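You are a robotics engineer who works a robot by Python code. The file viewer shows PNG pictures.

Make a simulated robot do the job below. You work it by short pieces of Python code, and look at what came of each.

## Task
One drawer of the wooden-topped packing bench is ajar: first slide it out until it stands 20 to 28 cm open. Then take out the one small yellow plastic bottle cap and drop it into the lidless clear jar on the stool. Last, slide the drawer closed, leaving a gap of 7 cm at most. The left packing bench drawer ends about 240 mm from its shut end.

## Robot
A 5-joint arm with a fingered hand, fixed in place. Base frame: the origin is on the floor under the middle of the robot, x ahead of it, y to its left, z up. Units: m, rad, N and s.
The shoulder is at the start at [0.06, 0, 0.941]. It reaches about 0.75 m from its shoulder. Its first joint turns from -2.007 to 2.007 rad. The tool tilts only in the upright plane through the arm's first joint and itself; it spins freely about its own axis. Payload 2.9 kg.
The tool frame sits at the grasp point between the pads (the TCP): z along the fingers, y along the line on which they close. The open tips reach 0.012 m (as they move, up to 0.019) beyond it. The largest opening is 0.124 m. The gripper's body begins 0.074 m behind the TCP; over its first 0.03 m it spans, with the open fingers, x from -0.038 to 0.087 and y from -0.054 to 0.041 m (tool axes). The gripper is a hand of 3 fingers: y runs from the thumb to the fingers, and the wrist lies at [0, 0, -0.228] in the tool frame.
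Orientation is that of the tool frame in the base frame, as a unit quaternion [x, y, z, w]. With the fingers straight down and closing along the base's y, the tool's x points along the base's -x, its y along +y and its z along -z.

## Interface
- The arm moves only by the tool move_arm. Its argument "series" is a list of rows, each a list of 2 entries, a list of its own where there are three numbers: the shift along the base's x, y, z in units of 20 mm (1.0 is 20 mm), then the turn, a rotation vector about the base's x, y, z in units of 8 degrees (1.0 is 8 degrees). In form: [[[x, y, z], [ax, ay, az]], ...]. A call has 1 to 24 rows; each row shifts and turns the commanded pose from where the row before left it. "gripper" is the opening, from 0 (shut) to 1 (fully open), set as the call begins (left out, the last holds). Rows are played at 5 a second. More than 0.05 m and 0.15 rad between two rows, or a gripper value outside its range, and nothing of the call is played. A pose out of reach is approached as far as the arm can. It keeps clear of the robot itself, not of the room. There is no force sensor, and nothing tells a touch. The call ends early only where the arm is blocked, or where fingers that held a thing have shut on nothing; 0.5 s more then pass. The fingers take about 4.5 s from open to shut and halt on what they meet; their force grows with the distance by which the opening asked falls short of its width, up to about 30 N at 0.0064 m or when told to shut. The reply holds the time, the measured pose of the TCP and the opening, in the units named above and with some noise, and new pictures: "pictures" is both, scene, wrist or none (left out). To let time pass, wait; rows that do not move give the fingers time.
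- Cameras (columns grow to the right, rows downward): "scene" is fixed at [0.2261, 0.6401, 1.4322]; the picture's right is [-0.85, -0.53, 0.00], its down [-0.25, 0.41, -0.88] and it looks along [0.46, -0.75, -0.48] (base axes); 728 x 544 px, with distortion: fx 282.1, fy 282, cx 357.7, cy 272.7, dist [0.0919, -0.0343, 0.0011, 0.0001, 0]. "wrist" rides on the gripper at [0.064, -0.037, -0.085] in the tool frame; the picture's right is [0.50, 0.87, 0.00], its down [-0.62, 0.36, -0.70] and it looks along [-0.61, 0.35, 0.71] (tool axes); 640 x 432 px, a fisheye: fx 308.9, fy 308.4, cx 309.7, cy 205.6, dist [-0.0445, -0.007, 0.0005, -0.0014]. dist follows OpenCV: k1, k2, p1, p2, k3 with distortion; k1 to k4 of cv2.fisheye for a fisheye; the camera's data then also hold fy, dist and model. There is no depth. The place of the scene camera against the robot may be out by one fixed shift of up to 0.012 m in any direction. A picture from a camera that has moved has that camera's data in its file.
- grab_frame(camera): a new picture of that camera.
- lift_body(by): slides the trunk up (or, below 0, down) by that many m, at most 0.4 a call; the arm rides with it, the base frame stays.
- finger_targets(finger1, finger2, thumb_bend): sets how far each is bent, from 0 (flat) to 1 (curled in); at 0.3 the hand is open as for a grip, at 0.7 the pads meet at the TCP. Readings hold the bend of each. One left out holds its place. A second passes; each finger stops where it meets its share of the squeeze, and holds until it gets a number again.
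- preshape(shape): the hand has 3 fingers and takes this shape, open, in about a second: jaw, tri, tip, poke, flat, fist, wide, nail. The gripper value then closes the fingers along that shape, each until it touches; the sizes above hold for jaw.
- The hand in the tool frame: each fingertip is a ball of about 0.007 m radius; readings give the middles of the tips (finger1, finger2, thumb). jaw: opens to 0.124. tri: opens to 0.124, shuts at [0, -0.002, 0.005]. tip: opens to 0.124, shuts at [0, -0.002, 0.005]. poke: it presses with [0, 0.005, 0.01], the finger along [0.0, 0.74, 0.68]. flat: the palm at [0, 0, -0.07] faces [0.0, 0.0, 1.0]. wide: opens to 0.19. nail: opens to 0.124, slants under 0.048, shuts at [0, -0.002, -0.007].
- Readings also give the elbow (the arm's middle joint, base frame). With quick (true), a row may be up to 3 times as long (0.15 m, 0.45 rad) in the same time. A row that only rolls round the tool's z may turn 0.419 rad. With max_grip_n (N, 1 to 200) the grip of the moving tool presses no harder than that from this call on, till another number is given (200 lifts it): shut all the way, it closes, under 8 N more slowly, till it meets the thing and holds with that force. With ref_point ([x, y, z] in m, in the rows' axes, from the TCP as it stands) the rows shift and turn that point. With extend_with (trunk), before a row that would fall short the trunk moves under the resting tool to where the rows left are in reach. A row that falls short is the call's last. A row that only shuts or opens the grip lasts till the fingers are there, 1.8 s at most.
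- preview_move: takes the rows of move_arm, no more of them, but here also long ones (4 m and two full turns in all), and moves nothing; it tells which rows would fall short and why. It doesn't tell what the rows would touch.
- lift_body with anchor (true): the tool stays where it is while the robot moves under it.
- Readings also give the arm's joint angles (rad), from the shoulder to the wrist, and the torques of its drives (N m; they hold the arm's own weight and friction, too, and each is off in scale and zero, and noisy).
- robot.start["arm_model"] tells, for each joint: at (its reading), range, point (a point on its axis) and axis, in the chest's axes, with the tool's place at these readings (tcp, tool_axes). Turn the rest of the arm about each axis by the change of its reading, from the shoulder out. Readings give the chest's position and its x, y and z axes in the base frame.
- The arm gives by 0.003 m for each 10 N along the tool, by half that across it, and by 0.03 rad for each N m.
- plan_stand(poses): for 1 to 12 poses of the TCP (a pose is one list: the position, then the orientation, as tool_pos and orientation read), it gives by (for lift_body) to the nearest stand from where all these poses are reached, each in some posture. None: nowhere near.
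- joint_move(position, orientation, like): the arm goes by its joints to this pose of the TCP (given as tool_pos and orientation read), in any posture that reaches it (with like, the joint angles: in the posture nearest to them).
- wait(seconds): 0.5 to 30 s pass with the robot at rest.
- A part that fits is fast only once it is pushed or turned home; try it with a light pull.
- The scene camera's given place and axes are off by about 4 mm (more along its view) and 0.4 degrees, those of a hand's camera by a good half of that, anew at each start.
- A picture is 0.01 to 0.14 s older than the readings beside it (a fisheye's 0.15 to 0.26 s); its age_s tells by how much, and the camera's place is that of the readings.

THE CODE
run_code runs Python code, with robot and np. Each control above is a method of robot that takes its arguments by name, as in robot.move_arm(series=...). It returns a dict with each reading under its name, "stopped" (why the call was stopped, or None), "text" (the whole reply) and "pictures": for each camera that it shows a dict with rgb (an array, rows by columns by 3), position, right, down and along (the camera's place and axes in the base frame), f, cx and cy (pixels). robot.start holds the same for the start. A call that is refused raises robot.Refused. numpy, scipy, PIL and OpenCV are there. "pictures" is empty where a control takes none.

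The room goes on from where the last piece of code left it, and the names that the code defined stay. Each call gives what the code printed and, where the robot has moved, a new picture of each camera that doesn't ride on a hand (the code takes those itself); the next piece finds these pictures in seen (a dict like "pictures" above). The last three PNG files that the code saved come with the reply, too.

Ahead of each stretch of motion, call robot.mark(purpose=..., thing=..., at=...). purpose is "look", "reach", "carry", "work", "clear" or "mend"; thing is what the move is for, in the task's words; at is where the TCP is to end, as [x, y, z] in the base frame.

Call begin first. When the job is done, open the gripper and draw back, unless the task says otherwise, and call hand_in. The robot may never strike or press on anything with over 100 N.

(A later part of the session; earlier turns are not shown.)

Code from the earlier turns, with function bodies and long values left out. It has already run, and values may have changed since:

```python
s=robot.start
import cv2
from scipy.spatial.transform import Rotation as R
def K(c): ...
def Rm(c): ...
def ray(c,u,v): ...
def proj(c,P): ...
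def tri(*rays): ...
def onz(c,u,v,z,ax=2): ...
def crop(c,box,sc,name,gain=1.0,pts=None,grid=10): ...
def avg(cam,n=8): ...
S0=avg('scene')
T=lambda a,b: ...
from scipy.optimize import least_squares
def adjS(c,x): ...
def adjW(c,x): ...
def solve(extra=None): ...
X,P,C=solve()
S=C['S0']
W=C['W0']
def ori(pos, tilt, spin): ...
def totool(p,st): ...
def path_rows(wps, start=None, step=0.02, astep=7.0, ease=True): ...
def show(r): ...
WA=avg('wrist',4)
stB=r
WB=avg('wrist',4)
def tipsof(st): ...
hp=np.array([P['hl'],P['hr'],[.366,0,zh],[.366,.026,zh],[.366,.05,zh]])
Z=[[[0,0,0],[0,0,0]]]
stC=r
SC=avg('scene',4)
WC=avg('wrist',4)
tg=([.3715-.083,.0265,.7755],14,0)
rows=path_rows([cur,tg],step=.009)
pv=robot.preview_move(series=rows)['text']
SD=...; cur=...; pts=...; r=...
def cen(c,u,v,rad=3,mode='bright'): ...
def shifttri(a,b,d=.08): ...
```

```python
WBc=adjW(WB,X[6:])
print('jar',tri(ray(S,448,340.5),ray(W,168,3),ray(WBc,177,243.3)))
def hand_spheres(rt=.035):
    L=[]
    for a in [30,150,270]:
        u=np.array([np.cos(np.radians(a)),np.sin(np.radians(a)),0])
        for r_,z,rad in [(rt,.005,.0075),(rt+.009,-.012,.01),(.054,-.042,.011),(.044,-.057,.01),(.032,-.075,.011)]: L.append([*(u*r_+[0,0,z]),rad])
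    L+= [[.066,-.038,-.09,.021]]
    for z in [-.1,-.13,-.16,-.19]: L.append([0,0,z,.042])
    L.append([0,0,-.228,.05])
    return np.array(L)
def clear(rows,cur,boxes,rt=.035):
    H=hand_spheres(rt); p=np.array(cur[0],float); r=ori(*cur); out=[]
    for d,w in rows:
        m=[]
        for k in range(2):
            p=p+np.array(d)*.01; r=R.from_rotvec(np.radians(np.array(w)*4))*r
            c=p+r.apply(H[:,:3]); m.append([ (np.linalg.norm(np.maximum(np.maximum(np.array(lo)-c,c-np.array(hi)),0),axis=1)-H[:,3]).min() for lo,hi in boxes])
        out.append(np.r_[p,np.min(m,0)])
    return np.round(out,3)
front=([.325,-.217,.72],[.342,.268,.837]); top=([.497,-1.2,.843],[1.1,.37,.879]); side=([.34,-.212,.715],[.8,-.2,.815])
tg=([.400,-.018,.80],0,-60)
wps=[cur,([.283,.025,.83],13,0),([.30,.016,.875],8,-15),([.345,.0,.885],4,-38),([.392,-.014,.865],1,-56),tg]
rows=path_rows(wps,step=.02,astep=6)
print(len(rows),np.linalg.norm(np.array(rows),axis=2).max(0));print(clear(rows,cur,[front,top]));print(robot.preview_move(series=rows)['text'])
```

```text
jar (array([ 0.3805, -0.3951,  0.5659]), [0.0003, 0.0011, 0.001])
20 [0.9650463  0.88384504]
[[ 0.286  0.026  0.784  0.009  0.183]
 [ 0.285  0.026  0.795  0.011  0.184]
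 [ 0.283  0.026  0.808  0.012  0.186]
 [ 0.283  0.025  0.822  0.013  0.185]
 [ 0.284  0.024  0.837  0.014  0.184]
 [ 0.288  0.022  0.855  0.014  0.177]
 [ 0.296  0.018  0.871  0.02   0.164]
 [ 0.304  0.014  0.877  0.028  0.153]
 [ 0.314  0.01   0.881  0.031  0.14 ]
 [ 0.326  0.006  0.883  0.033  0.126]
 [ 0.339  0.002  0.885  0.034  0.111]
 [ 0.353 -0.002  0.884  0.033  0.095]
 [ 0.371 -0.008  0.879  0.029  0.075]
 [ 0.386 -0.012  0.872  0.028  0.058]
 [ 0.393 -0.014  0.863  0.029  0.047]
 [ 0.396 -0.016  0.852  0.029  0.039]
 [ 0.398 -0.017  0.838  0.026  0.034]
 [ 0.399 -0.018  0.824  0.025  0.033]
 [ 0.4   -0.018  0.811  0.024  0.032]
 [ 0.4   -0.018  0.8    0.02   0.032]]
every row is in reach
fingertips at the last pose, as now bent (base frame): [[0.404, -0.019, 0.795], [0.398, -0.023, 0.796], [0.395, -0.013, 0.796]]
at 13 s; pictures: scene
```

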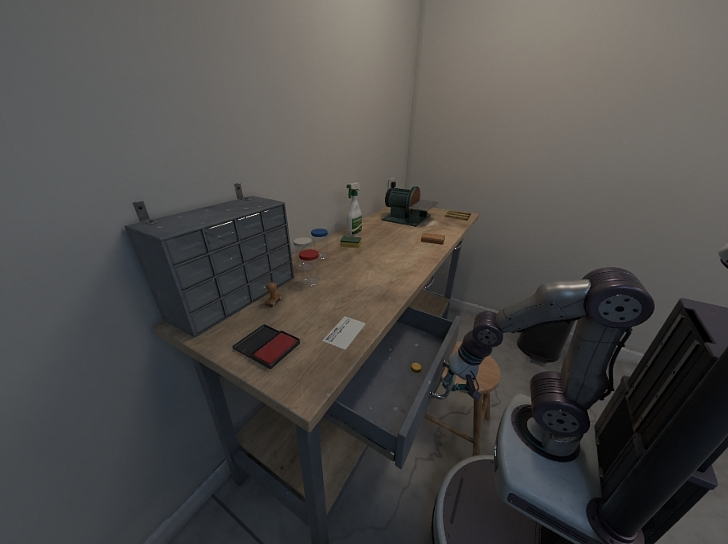

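```python
robot.mark(purpose='clear',thing='packing bench drawer handle',at=cur[0])
r=robot.move_arm(series=Z,gripper=.43); show(r)
if r['finger_gap']>.046:
    robot.mark(purpose='reach',thing='small yellow plastic bottle cap',at=[.400,-.018,.74])
    r=robot.move_arm(series=rows); show(r); cur=tg
stE=r; SE=avg('scene',6); WE=avg('wrist',6)
crop(WE,(0,0,640,432),2,'b.png',1.6,grid=40,pts=proj(adjW(WE,X[6:]),np.vstack([[.4,-.018,.739],tipsof(stE)])))
crop(SE,(370,295,510,475),7,'c.png',1.6,pts=proj(adjS(SE,X),np.vstack([pts,tipsof(stE)])))
```

```text
{'t': 14.2, 'stopped': None, 'tool_pos': [0.2878, 0.0257, 0.7749], 'orientation': [0.704, 0.699, 0.095, 0.077], 'finger_gap': 0.0539, 'fingertips': [[0.0293, 0.0169, 0.0049], [-0.0296, 0.0174, 0.005], [-0.0002, -0.0329, 0.0052]], 'joint angles': [-0.108, -0.133, 0.0, 2.51, 0.0, 0.52, 0.113], 'joint torques': [0.11, -2.05, 0.15, -2.39, -0.02, -0.06, 0.0], 'chest position': [-0.0008, 0.0001, 0.8423]}
{'t': 18.7, 'stopped': None, 'tool_pos': [0.4001, -0.0194, 0.7982], 'orientation': [0.965, 0.262, -0.001, 0.0], 'finger_gap': 0.0539, 'fingertips': [[0.0293, 0.0169, 0.0049], [-0.0296, 0.0174, 0.005], [-0.0002, -0.0329, 0.0052]], 'joint angles': [0.059, 0.333, 0.0, 1.751, 0.0, 1.059, 0.984], 'joint torques': [0.52, -5.49, 0.13, -2.78, 0.01, 0.04, -0.09], 'chest position': [-0.0001, 0.0001, 0.8423]}
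at 19 s; pictures: scene, b.png, c.png
```

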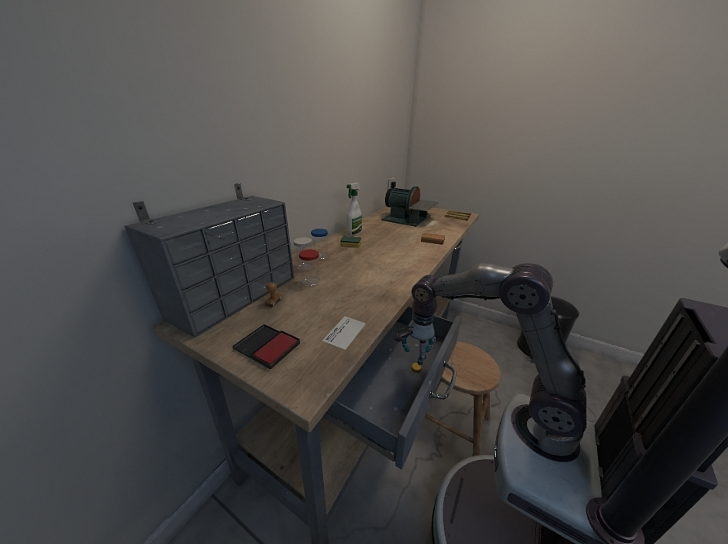

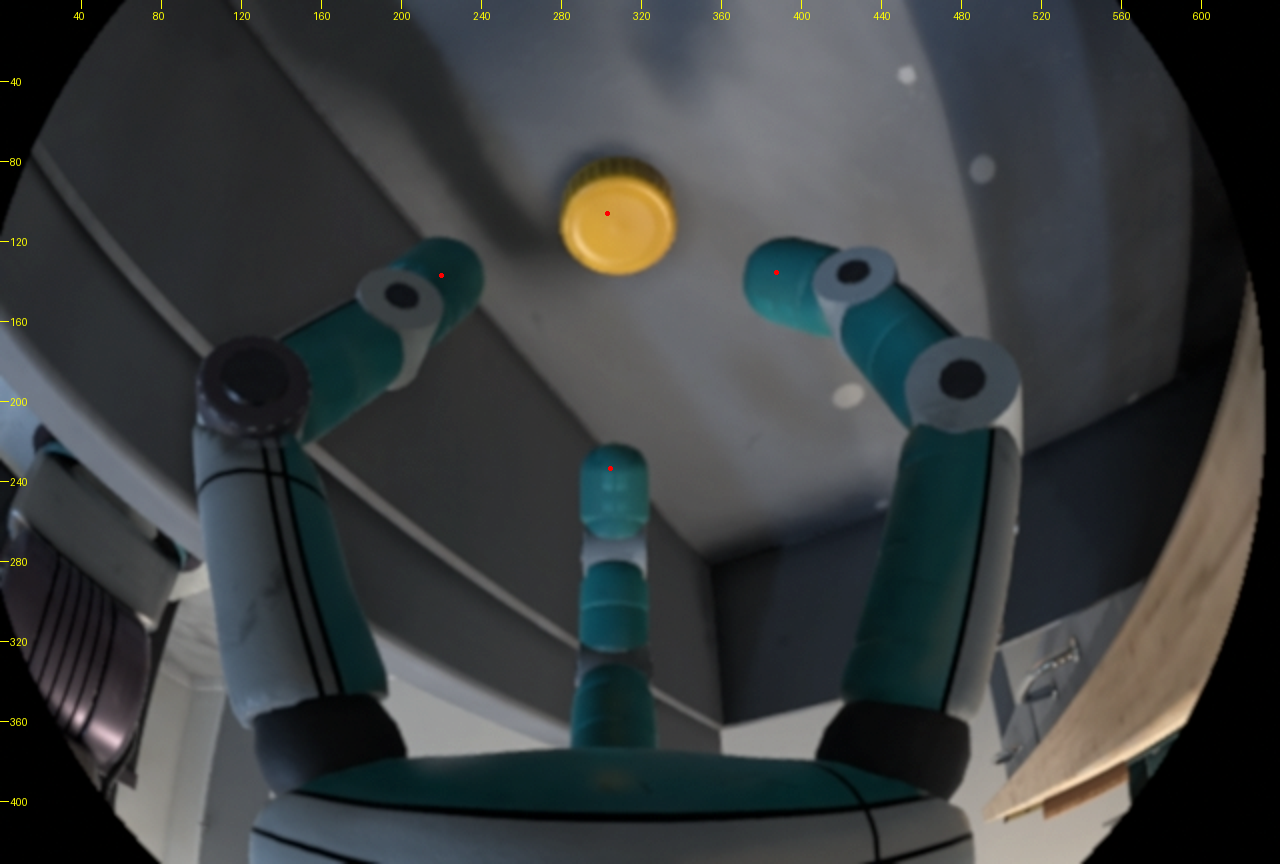

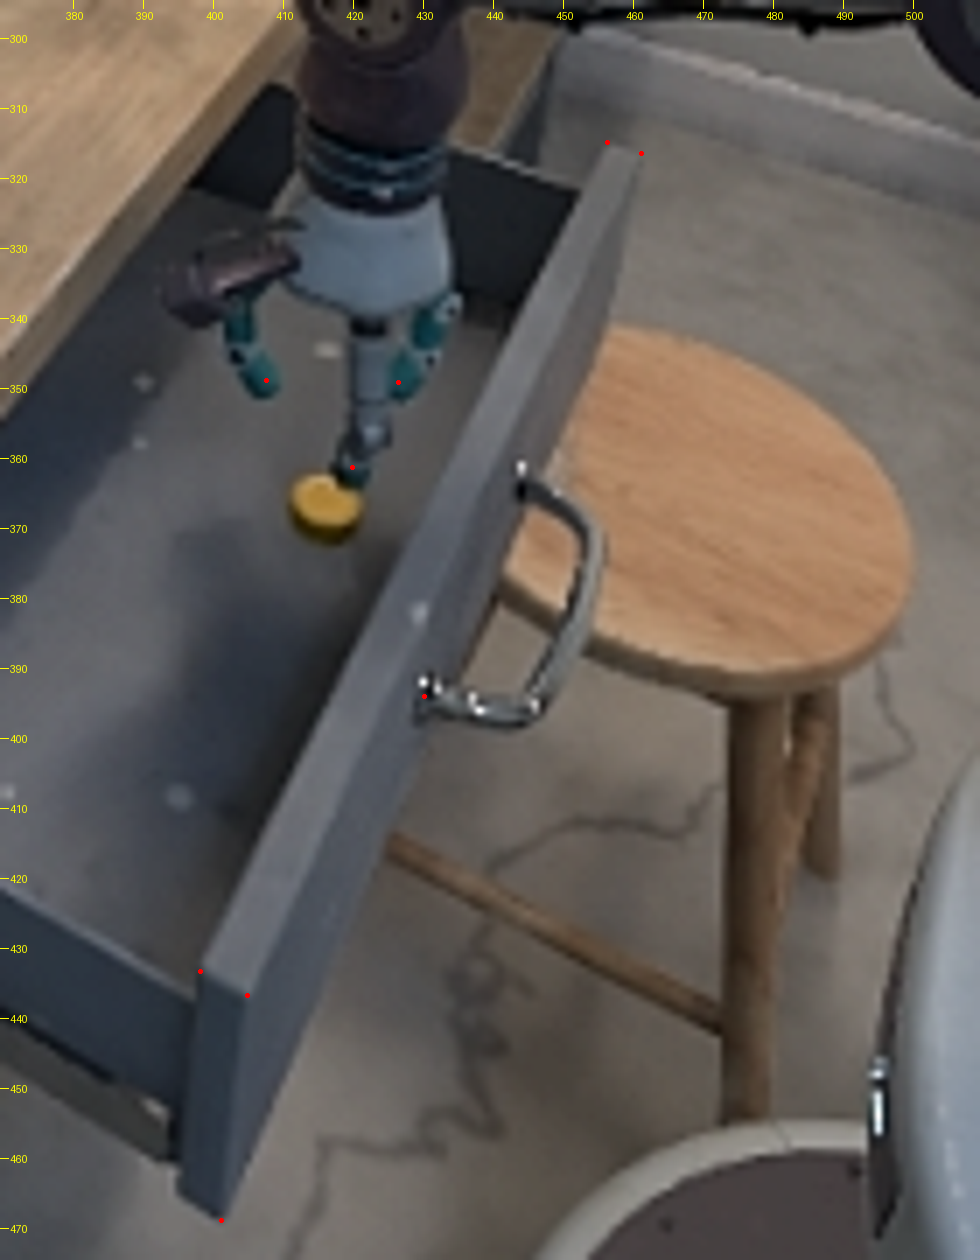

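```python
WEc=adjW(WE,X[6:]);WAc=adjW(WA,X[6:])
sh=lambda r_: (r_[0]-[.08,0,0],r_[1])
print(tri(ray(WEc,*cen(WE,423,197,10)),ray(S,*cen(SD,416,344.5)),sh(ray(WAc,324,181))))
print(tri(ray(WEc,*cen(WE,490,84,10)),ray(S,*cen(SD,389.7,349)),sh(ray(W,305,258))))
print(tri(ray(WEc,*cen(WE,452.5,36.5,8)),ray(S,*cen(SD,389.1,357.7)),sh(ray(W,332,259.6))))
print('2 view',tri(ray(WEc,423,197),ray(S,416,344.5)),tri(ray(WEc,490,84),ray(S,389.7,349)),tri(ray(WEc,452.5,36.5),ray(S,389.1,357.7)))
print('cap',tri(ray(WEc,308.5,111.3),ray(S,415.87,366.1)))
for z in [.734,.737,.74]: print(onz(WEc,308.5,111.3,z),np.linalg.norm(onz(WEc,280,111,z)-onz(WEc,337,111,z)))
print('front inner wall',onz(WEc,200,105,.726),onz(WEc,290,207,.726))
th=np.linspace(0,2*np.pi,16,endpoint=False)
circ=lambda c,r_: np.array(c)+r_*np.c_[np.cos(th),np.sin(th),0*th]
cc=onz(WEc,308.5,111.3,.738)
crop(WE,(265,65,355,150),10,'b.png',1.6,pts=proj(WEc,np.vstack([circ(cc,.015),circ(cc-[0,0,.012],.015)])))
print(totool(WEc['position'],stE),totool(W['position'],s),totool(WBc['position'],stB))
```

```text
(array([ 0.4386, -0.1238,  0.7276]), [0.0008, 0.0012, 0.0005])
(array([ 0.5051, -0.0557,  0.7262]), [0.0015, 0.0024, 0.0016])
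(array([ 0.4913, -0.019 ,  0.726 ]), [0.0018, 0.0016, 0.0005])
2 view (array([ 0.4373, -0.1167,  0.7337]), [0.0005, 0.0005]) (array([ 0.5112, -0.0635,  0.7164]), [0.0015, 0.0015]) (array([ 0.4936, -0.0224,  0.7202]), [0.0016, 0.0016])
cap (array([ 0.401 , -0.0221,  0.7363]), [0.0013, 0.0013])
[ 0.3995 -0.0242  0.734 ] 0.030363794229311968
[ 0.4002 -0.0229  0.737 ] 0.029693938775447078
[ 0.401  -0.0216  0.74  ] 0.02916058984314274
front inner wall [0.3465 0.0095 0.726 ] [ 0.3484 -0.0869  0.726 ]
[ 0.06238513 -0.03314932 -0.08412174] [ 0.0634982  -0.03549295 -0.0848215 ] [ 0.06216562 -0.03420177 -0.08367509]
at 19 s; pictures: b.png
```

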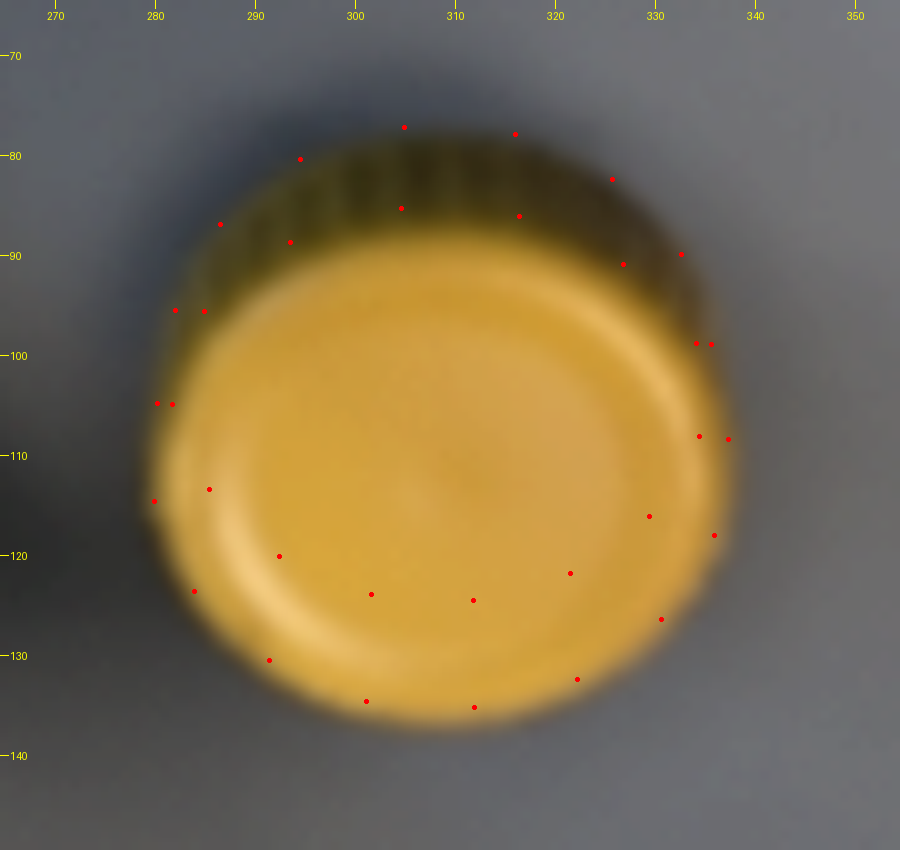

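```python
tg=([.400,-.021,.741],0,-60)
rows=path_rows([cur,tg],step=.012)
r=robot.move_arm(series=rows,gripper=.36); show(r); cur=tg
stF=r; SF=avg('scene',4); WF=avg('wrist',6); WFc=adjW(WF,X[6:])
crop(WF,(0,0,640,432),2,'b.png',1.6,grid=40,pts=proj(WFc,np.vstack([circ(cc,.015),tipsof(stF),[[.4386,-.1238,.7276],[.5051,-.0557,.7262],[.4913,-.019,.726]]])))
```

```text
{'t': 20.6, 'stopped': None, 'tool_pos': [0.4006, -0.0209, 0.7409], 'orientation': [0.965, 0.262, -0.001, 0.0], 'finger_gap': 0.0428, 'fingertips': [[0.0251, 0.0141, 0.005], [-0.0256, 0.0139, 0.0039], [-0.0003, -0.0297, 0.0053]], 'joint angles': [0.066, 0.422, 0.0, 1.88, 0.0, 0.838, 0.977], 'joint torques': [0.12, -5.84, -0.14, -2.4, 0.01, 0.02, 0.01], 'chest position': [-0.0, 0.0001, 0.8423]}
at 21 s; pictures: scene, b.png
```

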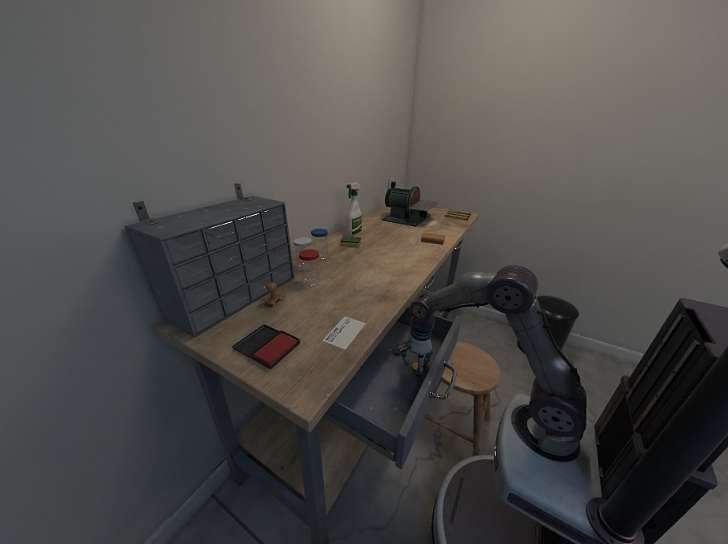

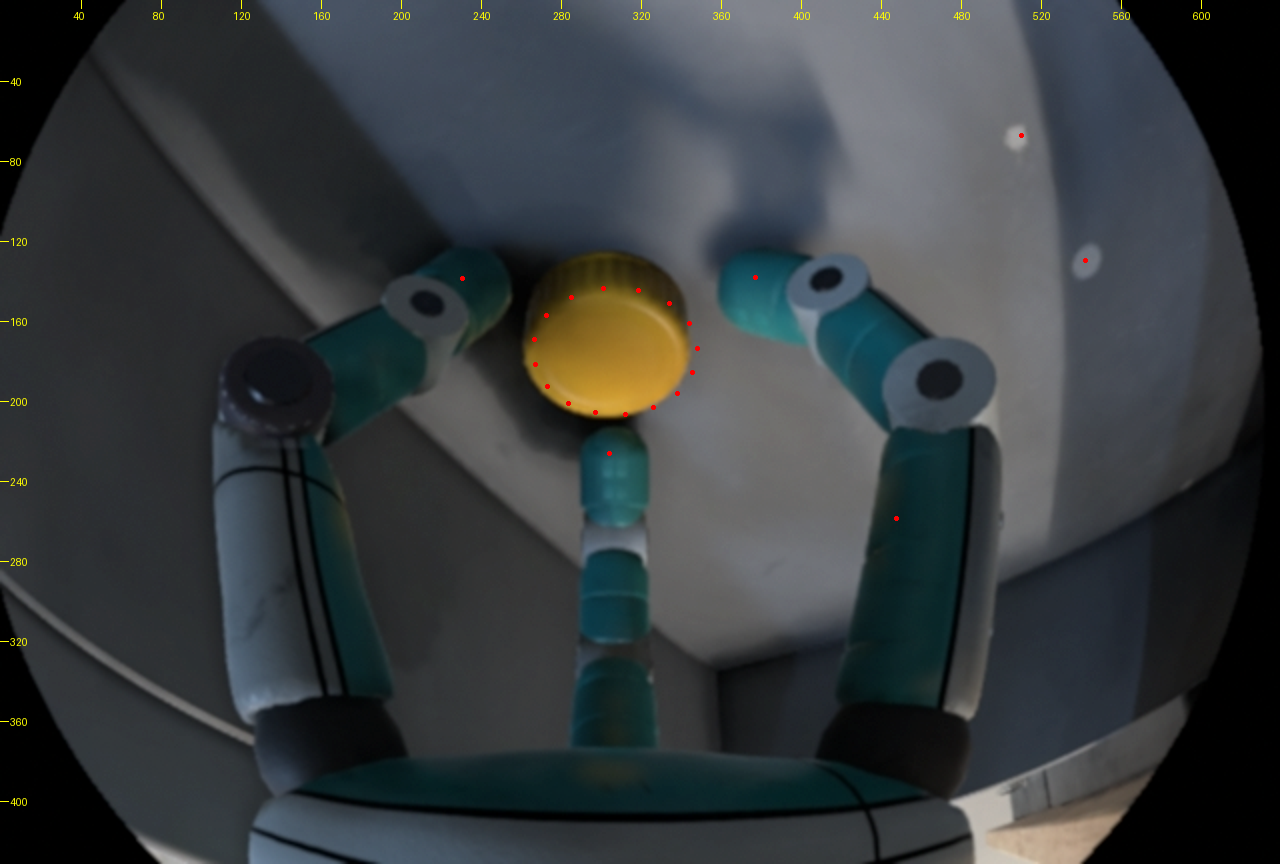

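```python
print(tri(ray(WEc,*cen(WE,490,84,10)),ray(WFc,*cen(WF,542.5,130,12))))
print(tri(ray(WEc,*cen(WE,452.5,36.5,8)),ray(WFc,*cen(WF,507.5,68,9))))
print('corner',tri(ray(WEc,354,281),ray(WFc,359,334.5)))
print('far rim',tri(ray(WEc,308.5,136.7),ray(WFc,303,208.5)),'near bottom',tri(ray(WEc,308.5,77.3),ray(WFc,303,125)))
print('left',tri(ray(WEc,279.5,112),ray(WFc,261,174)),'right',tri(ray(WEc,337.5,112),ray(WFc,344,174)))
print(tipsof(stF),totool(WFc['position'],stF))
crop(WF,(200,105,420,265),6,'b.png',1.8,pts=proj(WFc,tipsof(stF)))
```

```text
(array([ 0.5057, -0.0578,  0.725 ]), [0.0005, 0.0005])
(array([ 0.4918, -0.0218,  0.7221]), [0.0003, 0.0003])
corner (array([ 0.349 , -0.2005,  0.7278]), [0.0, 0.0])
far rim (array([ 0.3921, -0.0354,  0.7386]), [0.0009, 0.0009]) near bottom (array([ 0.4069, -0.0096,  0.7244]), [0.0008, 0.0008])
left (array([ 0.3849, -0.0162,  0.7332]), [0.0011, 0.0011]) right (array([ 0.4115, -0.0337,  0.7302]), [0.0007, 0.0007])
[[ 0.42937465 -0.02037289  0.73584417]
 [ 0.38553714 -0.04584007  0.73704214]
 [ 0.38531091  0.00456752  0.73561615]] [ 0.06115813 -0.03363663 -0.08432066]
at 21 s; pictures: b.png
```

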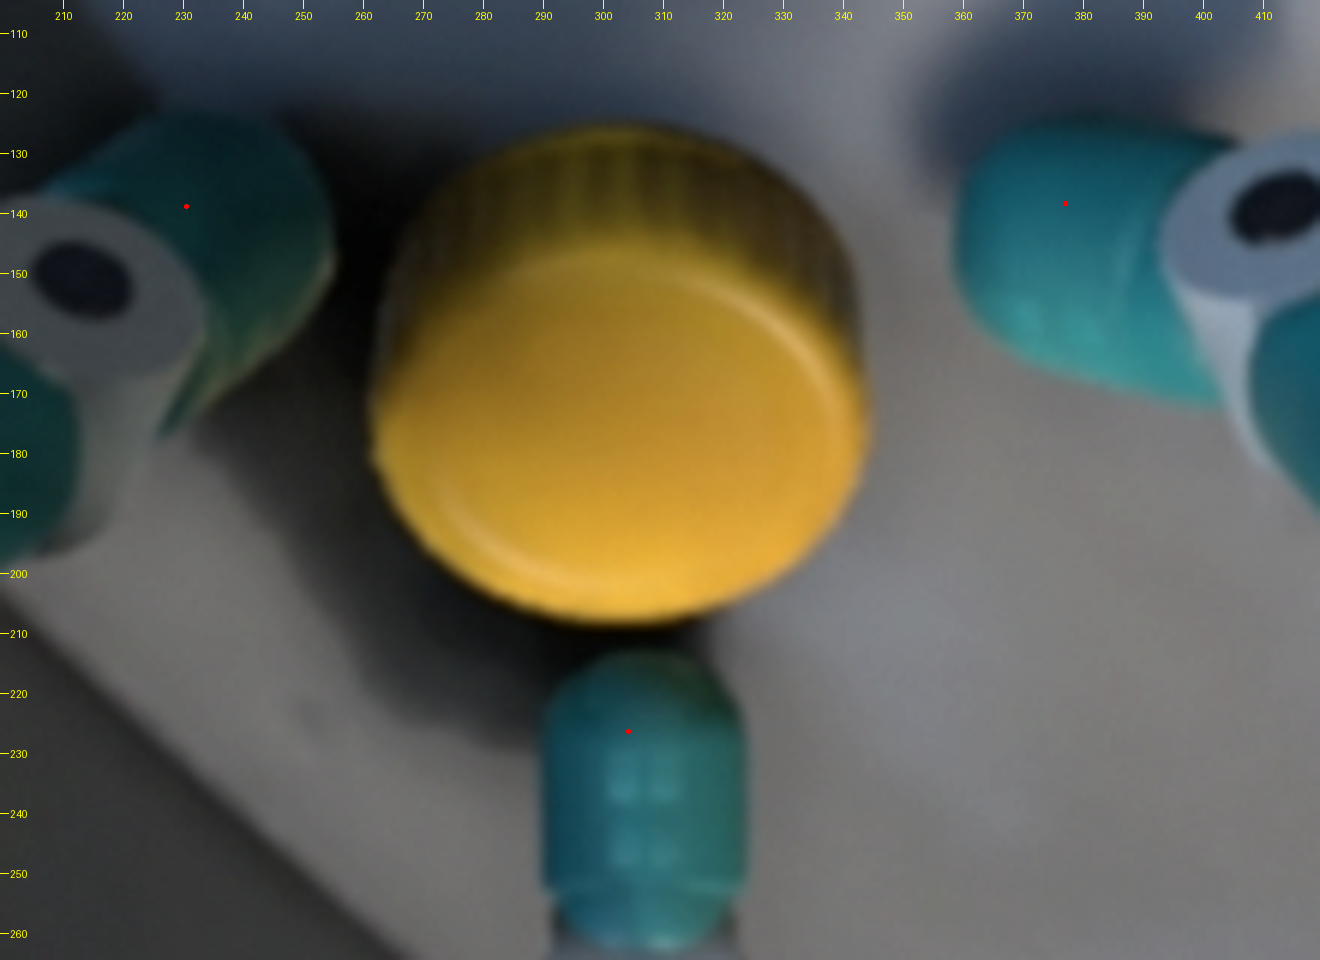

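```python
tg=([.399,-.0215,.7375],0,-60)
rows=[[((np.array(tg[0])-cur[0])/.02).tolist(),[0,0,0]]]
r=robot.move_arm(series=rows,gripper=.30); show(r); cur=tg
r=robot.move_arm(series=Z,gripper=0,max_grip_n=8); show(r)
stG=r; WG=avg('wrist',4)
crop(WG,(160,85,460,285),4,'b.png',1.8)
# plan the carry
def armpts(pos,tilt,zs=.8423):
    d=np.array(pos[:2])-[.06,0]; rr=np.linalg.norm(d); u=d/rr
    wr=np.array([rr-.228*np.sin(np.radians(tilt)),pos[2]+.228*np.cos(np.radians(tilt))-zs]); D=np.linalg.norm(wr)
    a=np.arctan2(wr[1],wr[0])+np.arccos(np.clip((.296**2+D*D-.229**2)/(2*.296*D),-1,1)); el=.296*np.array([np.cos(a),np.sin(a)])
    f=lambda q: np.array([.06+u[0]*q[0],u[1]*q[0],zs+q[1]])
    return f([0,0]),f(el),f(wr),D
dr=([.325,-.217,.72],[.8,.268,.837])
def bd(c,b): return np.linalg.norm(np.maximum(np.maximum(np.array(b[0])-c,c-np.array(b[1])),0),axis=-1).min()
for t in [5,10,15,20]:
  for z in [.585,.6]:
    a,b,c,D=armpts([.3805,-.395,z],t); print(t,z,round(D,3),b.round(3),c.round(3),[round(bd(np.linspace(p,q,30),dr),3) for p,q in [(a,b),(b,c)]],round(bd(c[None],top),3))
```

```text
{'t': 21.3, 'stopped': None, 'tool_pos': [0.3991, -0.0227, 0.7382], 'orientation': [0.965, 0.262, -0.001, 0.0], 'finger_gap': 0.0365, 'fingertips': [[0.0169, 0.0094, 0.0029], [-0.0174, 0.0103, 0.0019], [0.0002, -0.0216, 0.0036]], 'joint angles': [0.07, 0.428, 0.0, 1.89, 0.0, 0.826, 0.972], 'joint torques': [1.02, -5.12, 0.12, -1.54, 0.01, -0.08, -0.08], 'chest position': [-0.0003, 0.0002, 0.8424]}
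{'t': 22.0, 'stopped': None, 'tool_pos': [0.3988, -0.0226, 0.7386], 'orientation': [0.965, 0.262, -0.001, 0.0], 'finger_gap': 0.0336, 'fingertips': [[0.0166, 0.0095, 0.0034], [-0.017, 0.0098, 0.0029], [-0.0006, -0.0226, 0.0043]], 'joint angles': [0.07, 0.426, 0.0, 1.888, 0.0, 0.829, 0.972], 'joint torques': [1.29, -4.33, -0.06, -2.13, -0.05, -0.09, -0.07], 'chest position': [-0.0004, 0.0003, 0.8423]}
5 0.585 0.49 [ 0.24  -0.222  0.919] [ 0.368 -0.38   0.812] [np.float64(0.118), np.float64(0.085)] 0.133
5 0.6 0.489 [ 0.238 -0.22   0.928] [ 0.368 -0.38   0.827] [np.float64(0.126), np.float64(0.091)] 0.13
10 0.585 0.47 [ 0.236 -0.217  0.939] [ 0.356 -0.364  0.81 ] [np.float64(0.135), np.float64(0.087)] 0.145
10 0.6 0.469 [ 0.234 -0.215  0.948] [ 0.356 -0.364  0.825] [np.float64(0.144), np.float64(0.093)] 0.143
15 0.585 0.451 [ 0.233 -0.213  0.953] [ 0.343 -0.349  0.805] [np.float64(0.148), np.float64(0.085)] 0.158
15 0.6 0.45 [ 0.23  -0.21   0.963] [ 0.343 -0.349  0.82 ] [np.float64(0.157), np.float64(0.09)] 0.155
20 0.585 0.433 [ 0.23  -0.21   0.963] [ 0.331 -0.334  0.799] [np.float64(0.157), np.float64(0.081)] 0.171
20 0.6 0.432 [ 0.227 -0.206  0.973] [ 0.331 -0.334  0.814] [np.float64(0.167), np.float64(0.085)] 0.168
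at 22 s; pictures: scene, b.png
```

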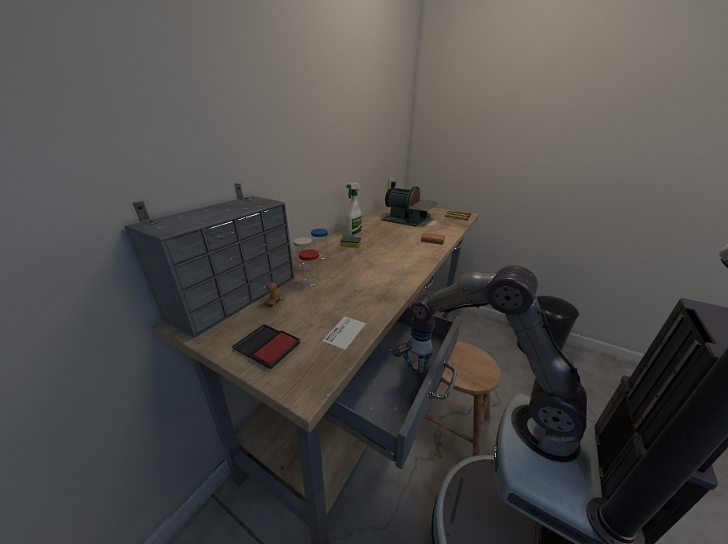

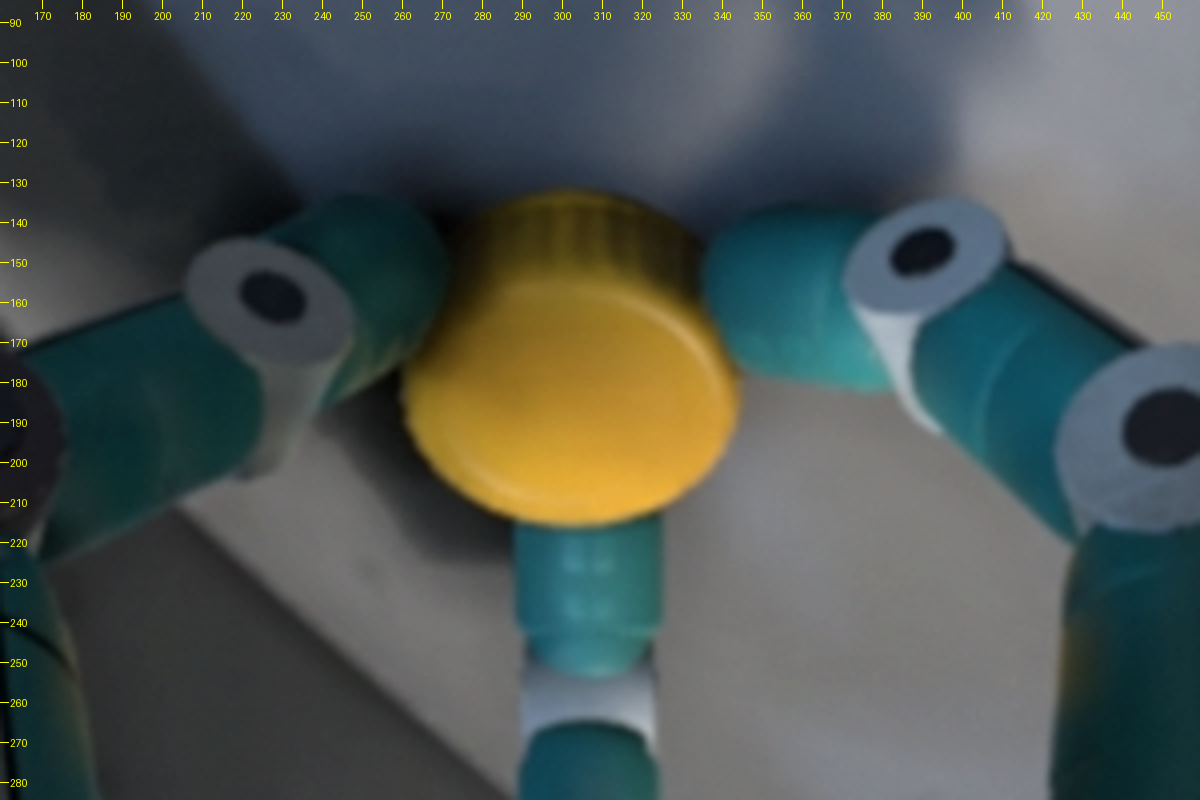

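```python
def capblob(c):
    a=c['rgb'].astype(float); m=((a[...,0]>a[...,2]*2.0)&(a[...,0]>50)&(a[...,1]>a[...,0]*.6)).astype(np.uint8)
    n,l,st_,ce=cv2.connectedComponentsWithStats(m); i=1+st_[1:,4].argmax(); return ce[i].round(1),st_[i,4]
up=([.402,-.026,.80],0,-60)
rows1=path_rows([cur,up],step=.014)
tg=([.3785,-.392,.635],9,-55)
wps=[up,([.408,-.07,.86],1,-60),([.408,-.17,.88],4,-60),([.40,-.29,.872],7,-58),([.385,-.375,.81],9,-56),([.379,-.391,.72],9,-55),tg]
rows2=path_rows(wps,step=.03,astep=6)
print(len(rows2),np.linalg.norm(np.array(rows2),axis=2).max(0));print(clear(rows2,up,[front,top,side],.022))
print(robot.preview_move(series=[[((np.array(up[0])-cur[0])/.02+np.array(rows2[0][0])).tolist(),rows2[0][1]]]+rows2[1:])['text'])
robot.mark(purpose='carry',thing='small yellow plastic bottle cap to the lidless clear jar',at=[.3805,-.395,.588])
r=robot.move_arm(series=rows1); show(r); cur=up
WH=avg('wrist',4); print(capblob(WG),capblob(WH))
crop(WH,(160,85,460,285),4,'b.png',1.8)
```

```text
24 [1.70349201 0.13413812]
[[ 0.403 -0.032  0.813  0.025  0.029  0.117]
 [ 0.405 -0.04   0.828  0.033  0.027  0.115]
 [ 0.407 -0.051  0.844  0.04   0.026  0.114]
 [ 0.408 -0.065  0.857  0.046  0.028  0.111]
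 [ 0.408 -0.082  0.865  0.051  0.033  0.1  ]
 [ 0.408 -0.106  0.872  0.053  0.038  0.084]
 [ 0.408 -0.134  0.877  0.056  0.043  0.066]
 [ 0.408 -0.163  0.88   0.058  0.047  0.055]
 [ 0.408 -0.192  0.88   0.058  0.049  0.052]
 [ 0.406 -0.223  0.878  0.056  0.05   0.049]
 [ 0.403 -0.254  0.876  0.054  0.05   0.048]
 [ 0.401 -0.284  0.873  0.058  0.05   0.057]
 [ 0.397 -0.312  0.865  0.067  0.049  0.075]
 [ 0.392 -0.341  0.849  0.073  0.047  0.09 ]
 [ 0.388 -0.365  0.827  0.083  0.047  0.097]
 [ 0.384 -0.377  0.805  0.095  0.051  0.092]
 [ 0.382 -0.384  0.779  0.091  0.054  0.083]
 [ 0.38  -0.389  0.751  0.089  0.063  0.078]
 [ 0.379 -0.391  0.725  0.091  0.075  0.077]
 [ 0.379 -0.391  0.702  0.091  0.084  0.079]
 [ 0.379 -0.392  0.682  0.092  0.091  0.079]
 [ 0.379 -0.392  0.663  0.092  0.091  0.079]
 [ 0.379 -0.392  0.648  0.092  0.091  0.079]
 [ 0.378 -0.392  0.635  0.092  0.091  0.079]]
every row is in reach
fingertips at the last pose, as now bent (base frame): [[0.397, -0.392, 0.633], [0.37, -0.411, 0.633], [0.366, -0.376, 0.627]]
{'t': 23.6, 'stopped': None, 'tool_pos': [0.4019, -0.0284, 0.8005], 'orientation': [0.965, 0.262, 0.0, 0.0], 'finger_gap': 0.0333, 'fingertips': [[0.0173, 0.0096, 0.0034], [-0.0164, 0.0098, 0.0047], [-0.0005, -0.0207, 0.0037]], 'joint angles': [0.084, 0.337, 0.0, 1.73, 0.0, 1.075, 0.958], 'joint torques': [0.03, -5.36, -0.11, -2.48, -0.02, 0.09, 0.0], 'chest position': [-0.0001, 0.0, 0.8423]}
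(array([303.9, 184.3]), np.int32(4002)) (array([302.6, 179.6]), np.int32(4627))
at 24 s; pictures: scene, b.png
```

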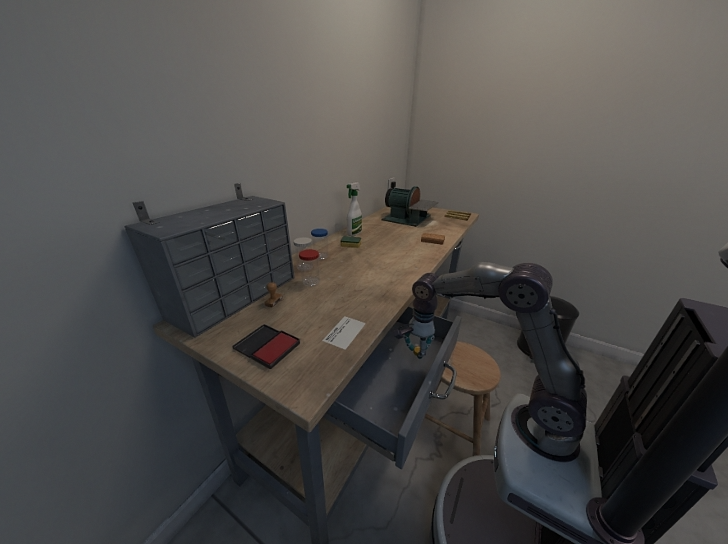

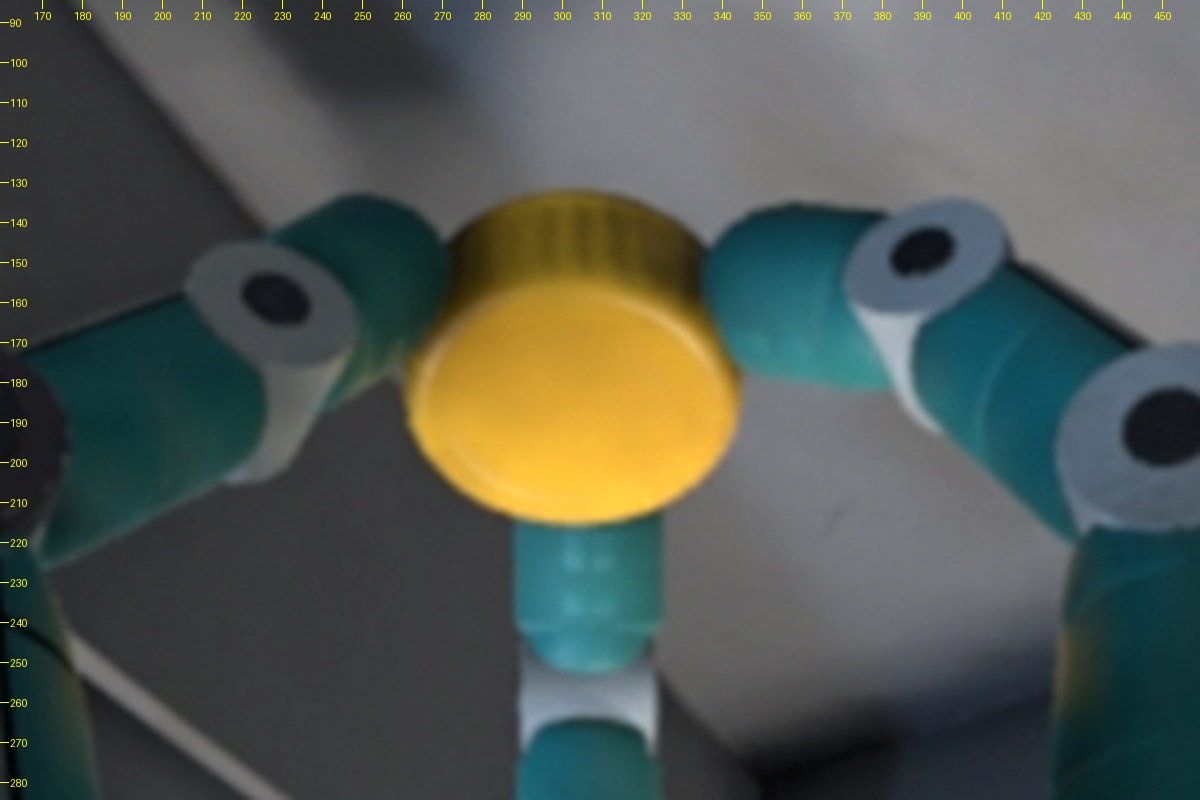

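```python
r=robot.move_arm(series=rows2); show(r); cur=tg
stI=r; SI=avg('scene',6); WI=avg('wrist',8); WIc=adjW(WI,X[6:])
J=np.array([.3805,-.395,.566])
crop(WI,(170,0,470,240),4.5,'b.png',1.3,grid=20,pts=proj(WIc,np.vstack([circ(J,.031),J])))
crop(SI,(400,270,540,410),7,'c.png',1.6,pts=proj(S,np.vstack([circ(J,.031),tipsof(stI)])))
```

```text
{'t': 28.9, 'stopped': None, 'tool_pos': [0.3787, -0.3937, 0.6332], 'orientation': [0.951, 0.299, 0.028, 0.073], 'finger_gap': 0.0322, 'fingertips': [[0.0154, 0.0095, 0.0038], [-0.0164, 0.0098, 0.0047], [-0.0005, -0.0207, 0.0037]], 'joint angles': [0.89, 1.026, 0.0, 1.173, 0.0, 0.784, 0.068], 'joint torques': [0.01, -9.7, 0.01, -2.3, -0.02, -0.07, -0.03], 'chest position': [0.0001, -0.0017, 0.8409]}
at 29 s; pictures: scene, b.png, c.png
```

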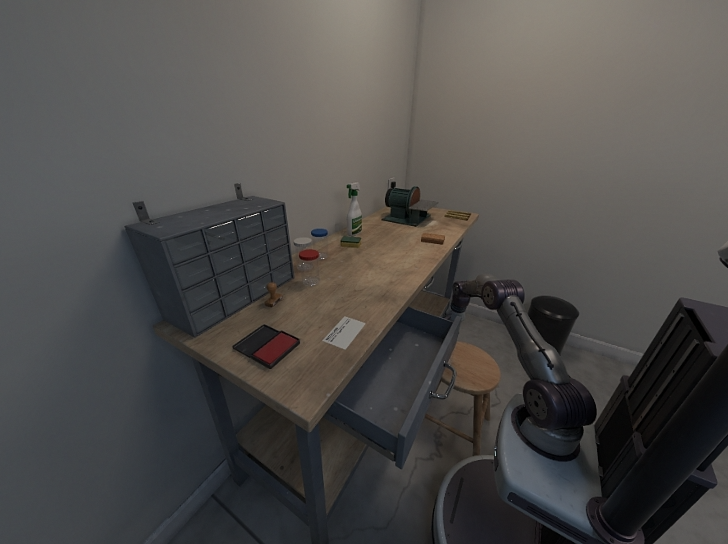

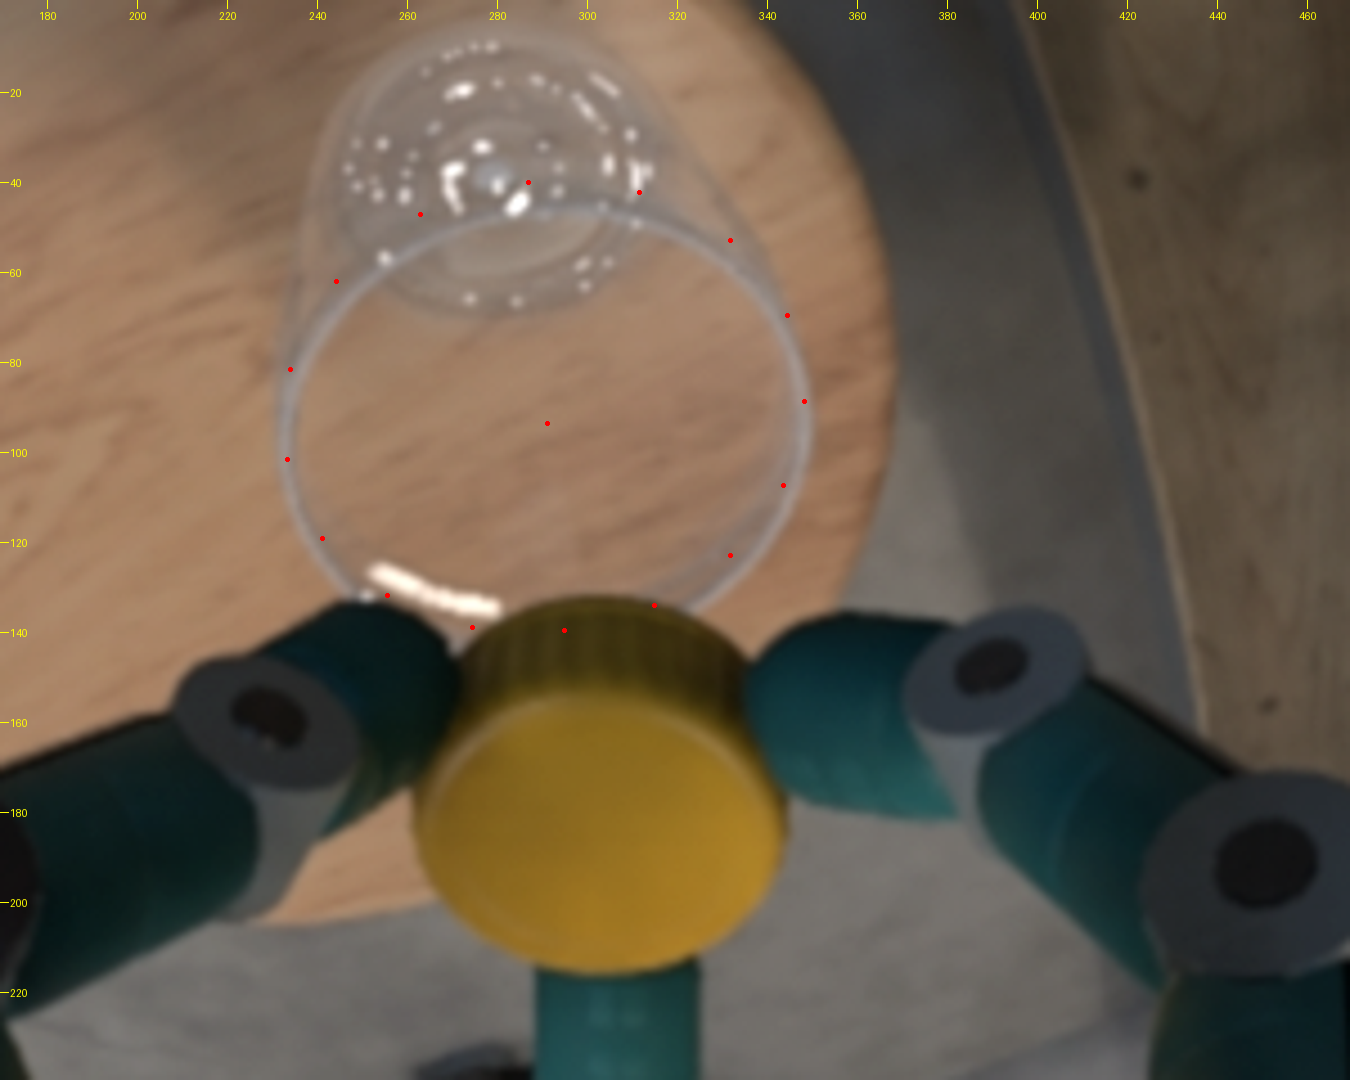

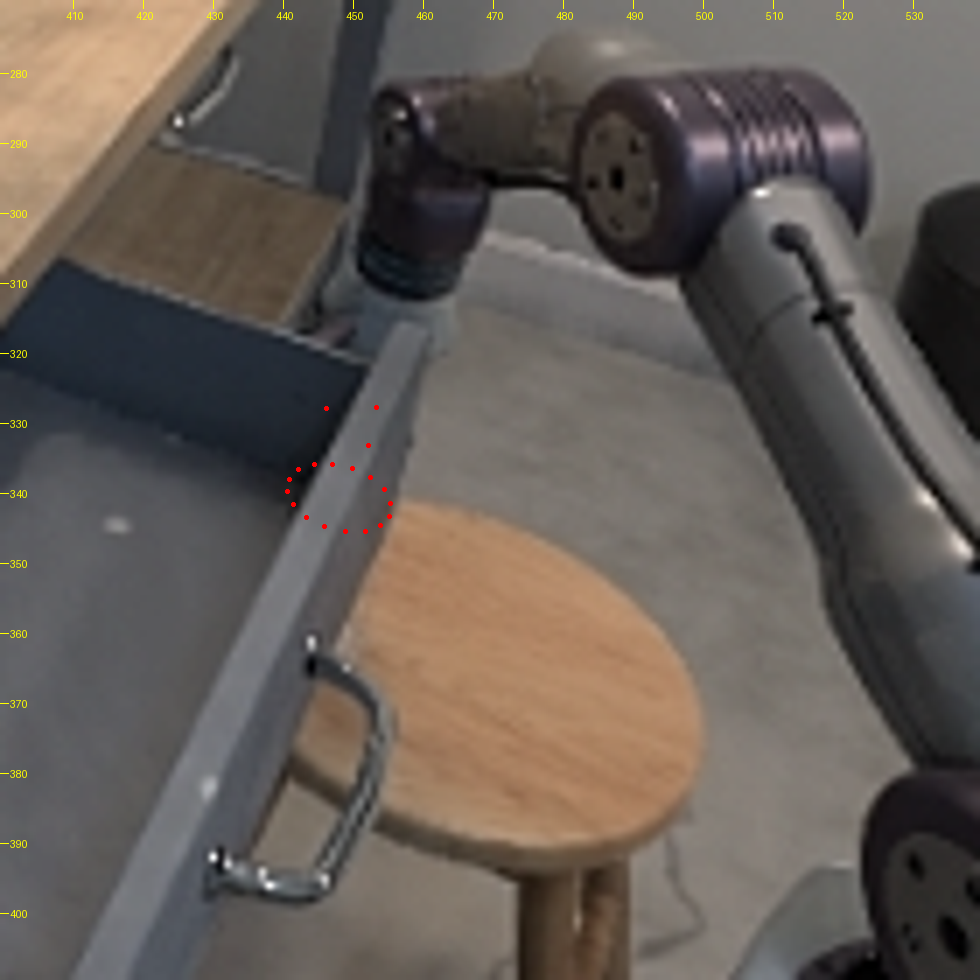

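```python
rim=[(233,98),(238,78),(255,57.5),(275,48.5),(295,46),(320,52),(340,69),(348,93),(341,117),(326,133),(240,121),(250,132)]
def fitc(z):
    q=np.array([onz(WIc,*uv,z)[:2] for uv in rim]); o=least_squares(lambda x:np.linalg.norm(q-x[:2],axis=1)-x[2],[*q.mean(0),.03]); return o.x.round(4)
for z in [.56,.566,.572]: print(z,fitc(z))
c_=fitc(.566); uv=proj(WIc,[c_[0],c_[1],.566])[0]
J,e=tri(ray(WIc,*uv),ray(S,448,340.5),ray(WBc,177,243.3)); print(J,e)
print('bottom',tri(ray(WIc,279,38.5),ray(S,445,360)))
tg=([J[0],J[1]+.001,J[2]+.024],8,-55)
rows=path_rows([cur,tg],step=.012); pv=robot.preview_move(series=rows)['text'];print(tg,pv)
if pv.startswith('every') and np.linalg.norm(J-[.38,-.397,.566])<.007:
    r=robot.move_arm(series=rows); show(r); cur=tg
    stJ=r; WJ=avg('wrist',8); WJc=adjW(WJ,X[6:])
    cp=np.array(r['tool_pos']);cp[2]=J[2]
    crop(WJ,(170,0,470,260),4.5,'b.png',1.3,grid=20,pts=proj(WJc,np.vstack([circ(J,.031),cp])))
```

```text
0.56 [ 0.378  -0.4013  0.0323]
0.566 [ 0.379  -0.3981  0.0311]
0.572 [ 0.38   -0.395   0.0298]
[ 0.3799 -0.3986  0.5636] [0.0014, 0.0009, 0.0006]
bottom (array([ 0.3786, -0.3979,  0.4488]), [0.0005, 0.0005])
([np.float64(0.3799), np.float64(-0.3976), np.float64(0.5876)], 8, -55) every row is in reach
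fingertips at the last pose, as now bent (base frame): [[0.398, -0.397, 0.585], [0.371, -0.417, 0.585], [0.367, -0.382, 0.58]]
{'t': 31.1, 'stopped': None, 'tool_pos': [0.3793, -0.3975, 0.5878], 'orientation': [0.951, 0.3, 0.026, 0.066], 'finger_gap': 0.0313, 'fingertips': [[0.0172, 0.0098, 0.0036], [-0.0164, 0.0098, 0.0047], [-0.0005, -0.0207, 0.0037]], 'joint angles': [0.894, 1.148, 0.0, 1.112, 0.0, 0.737, 0.065], 'joint torques': [0.15, -10.0, 0.07, -2.31, 0.01, -0.02, -0.02], 'chest position': [0.0001, -0.0017, 0.8409]}
at 31 s; pictures: scene, b.png
```

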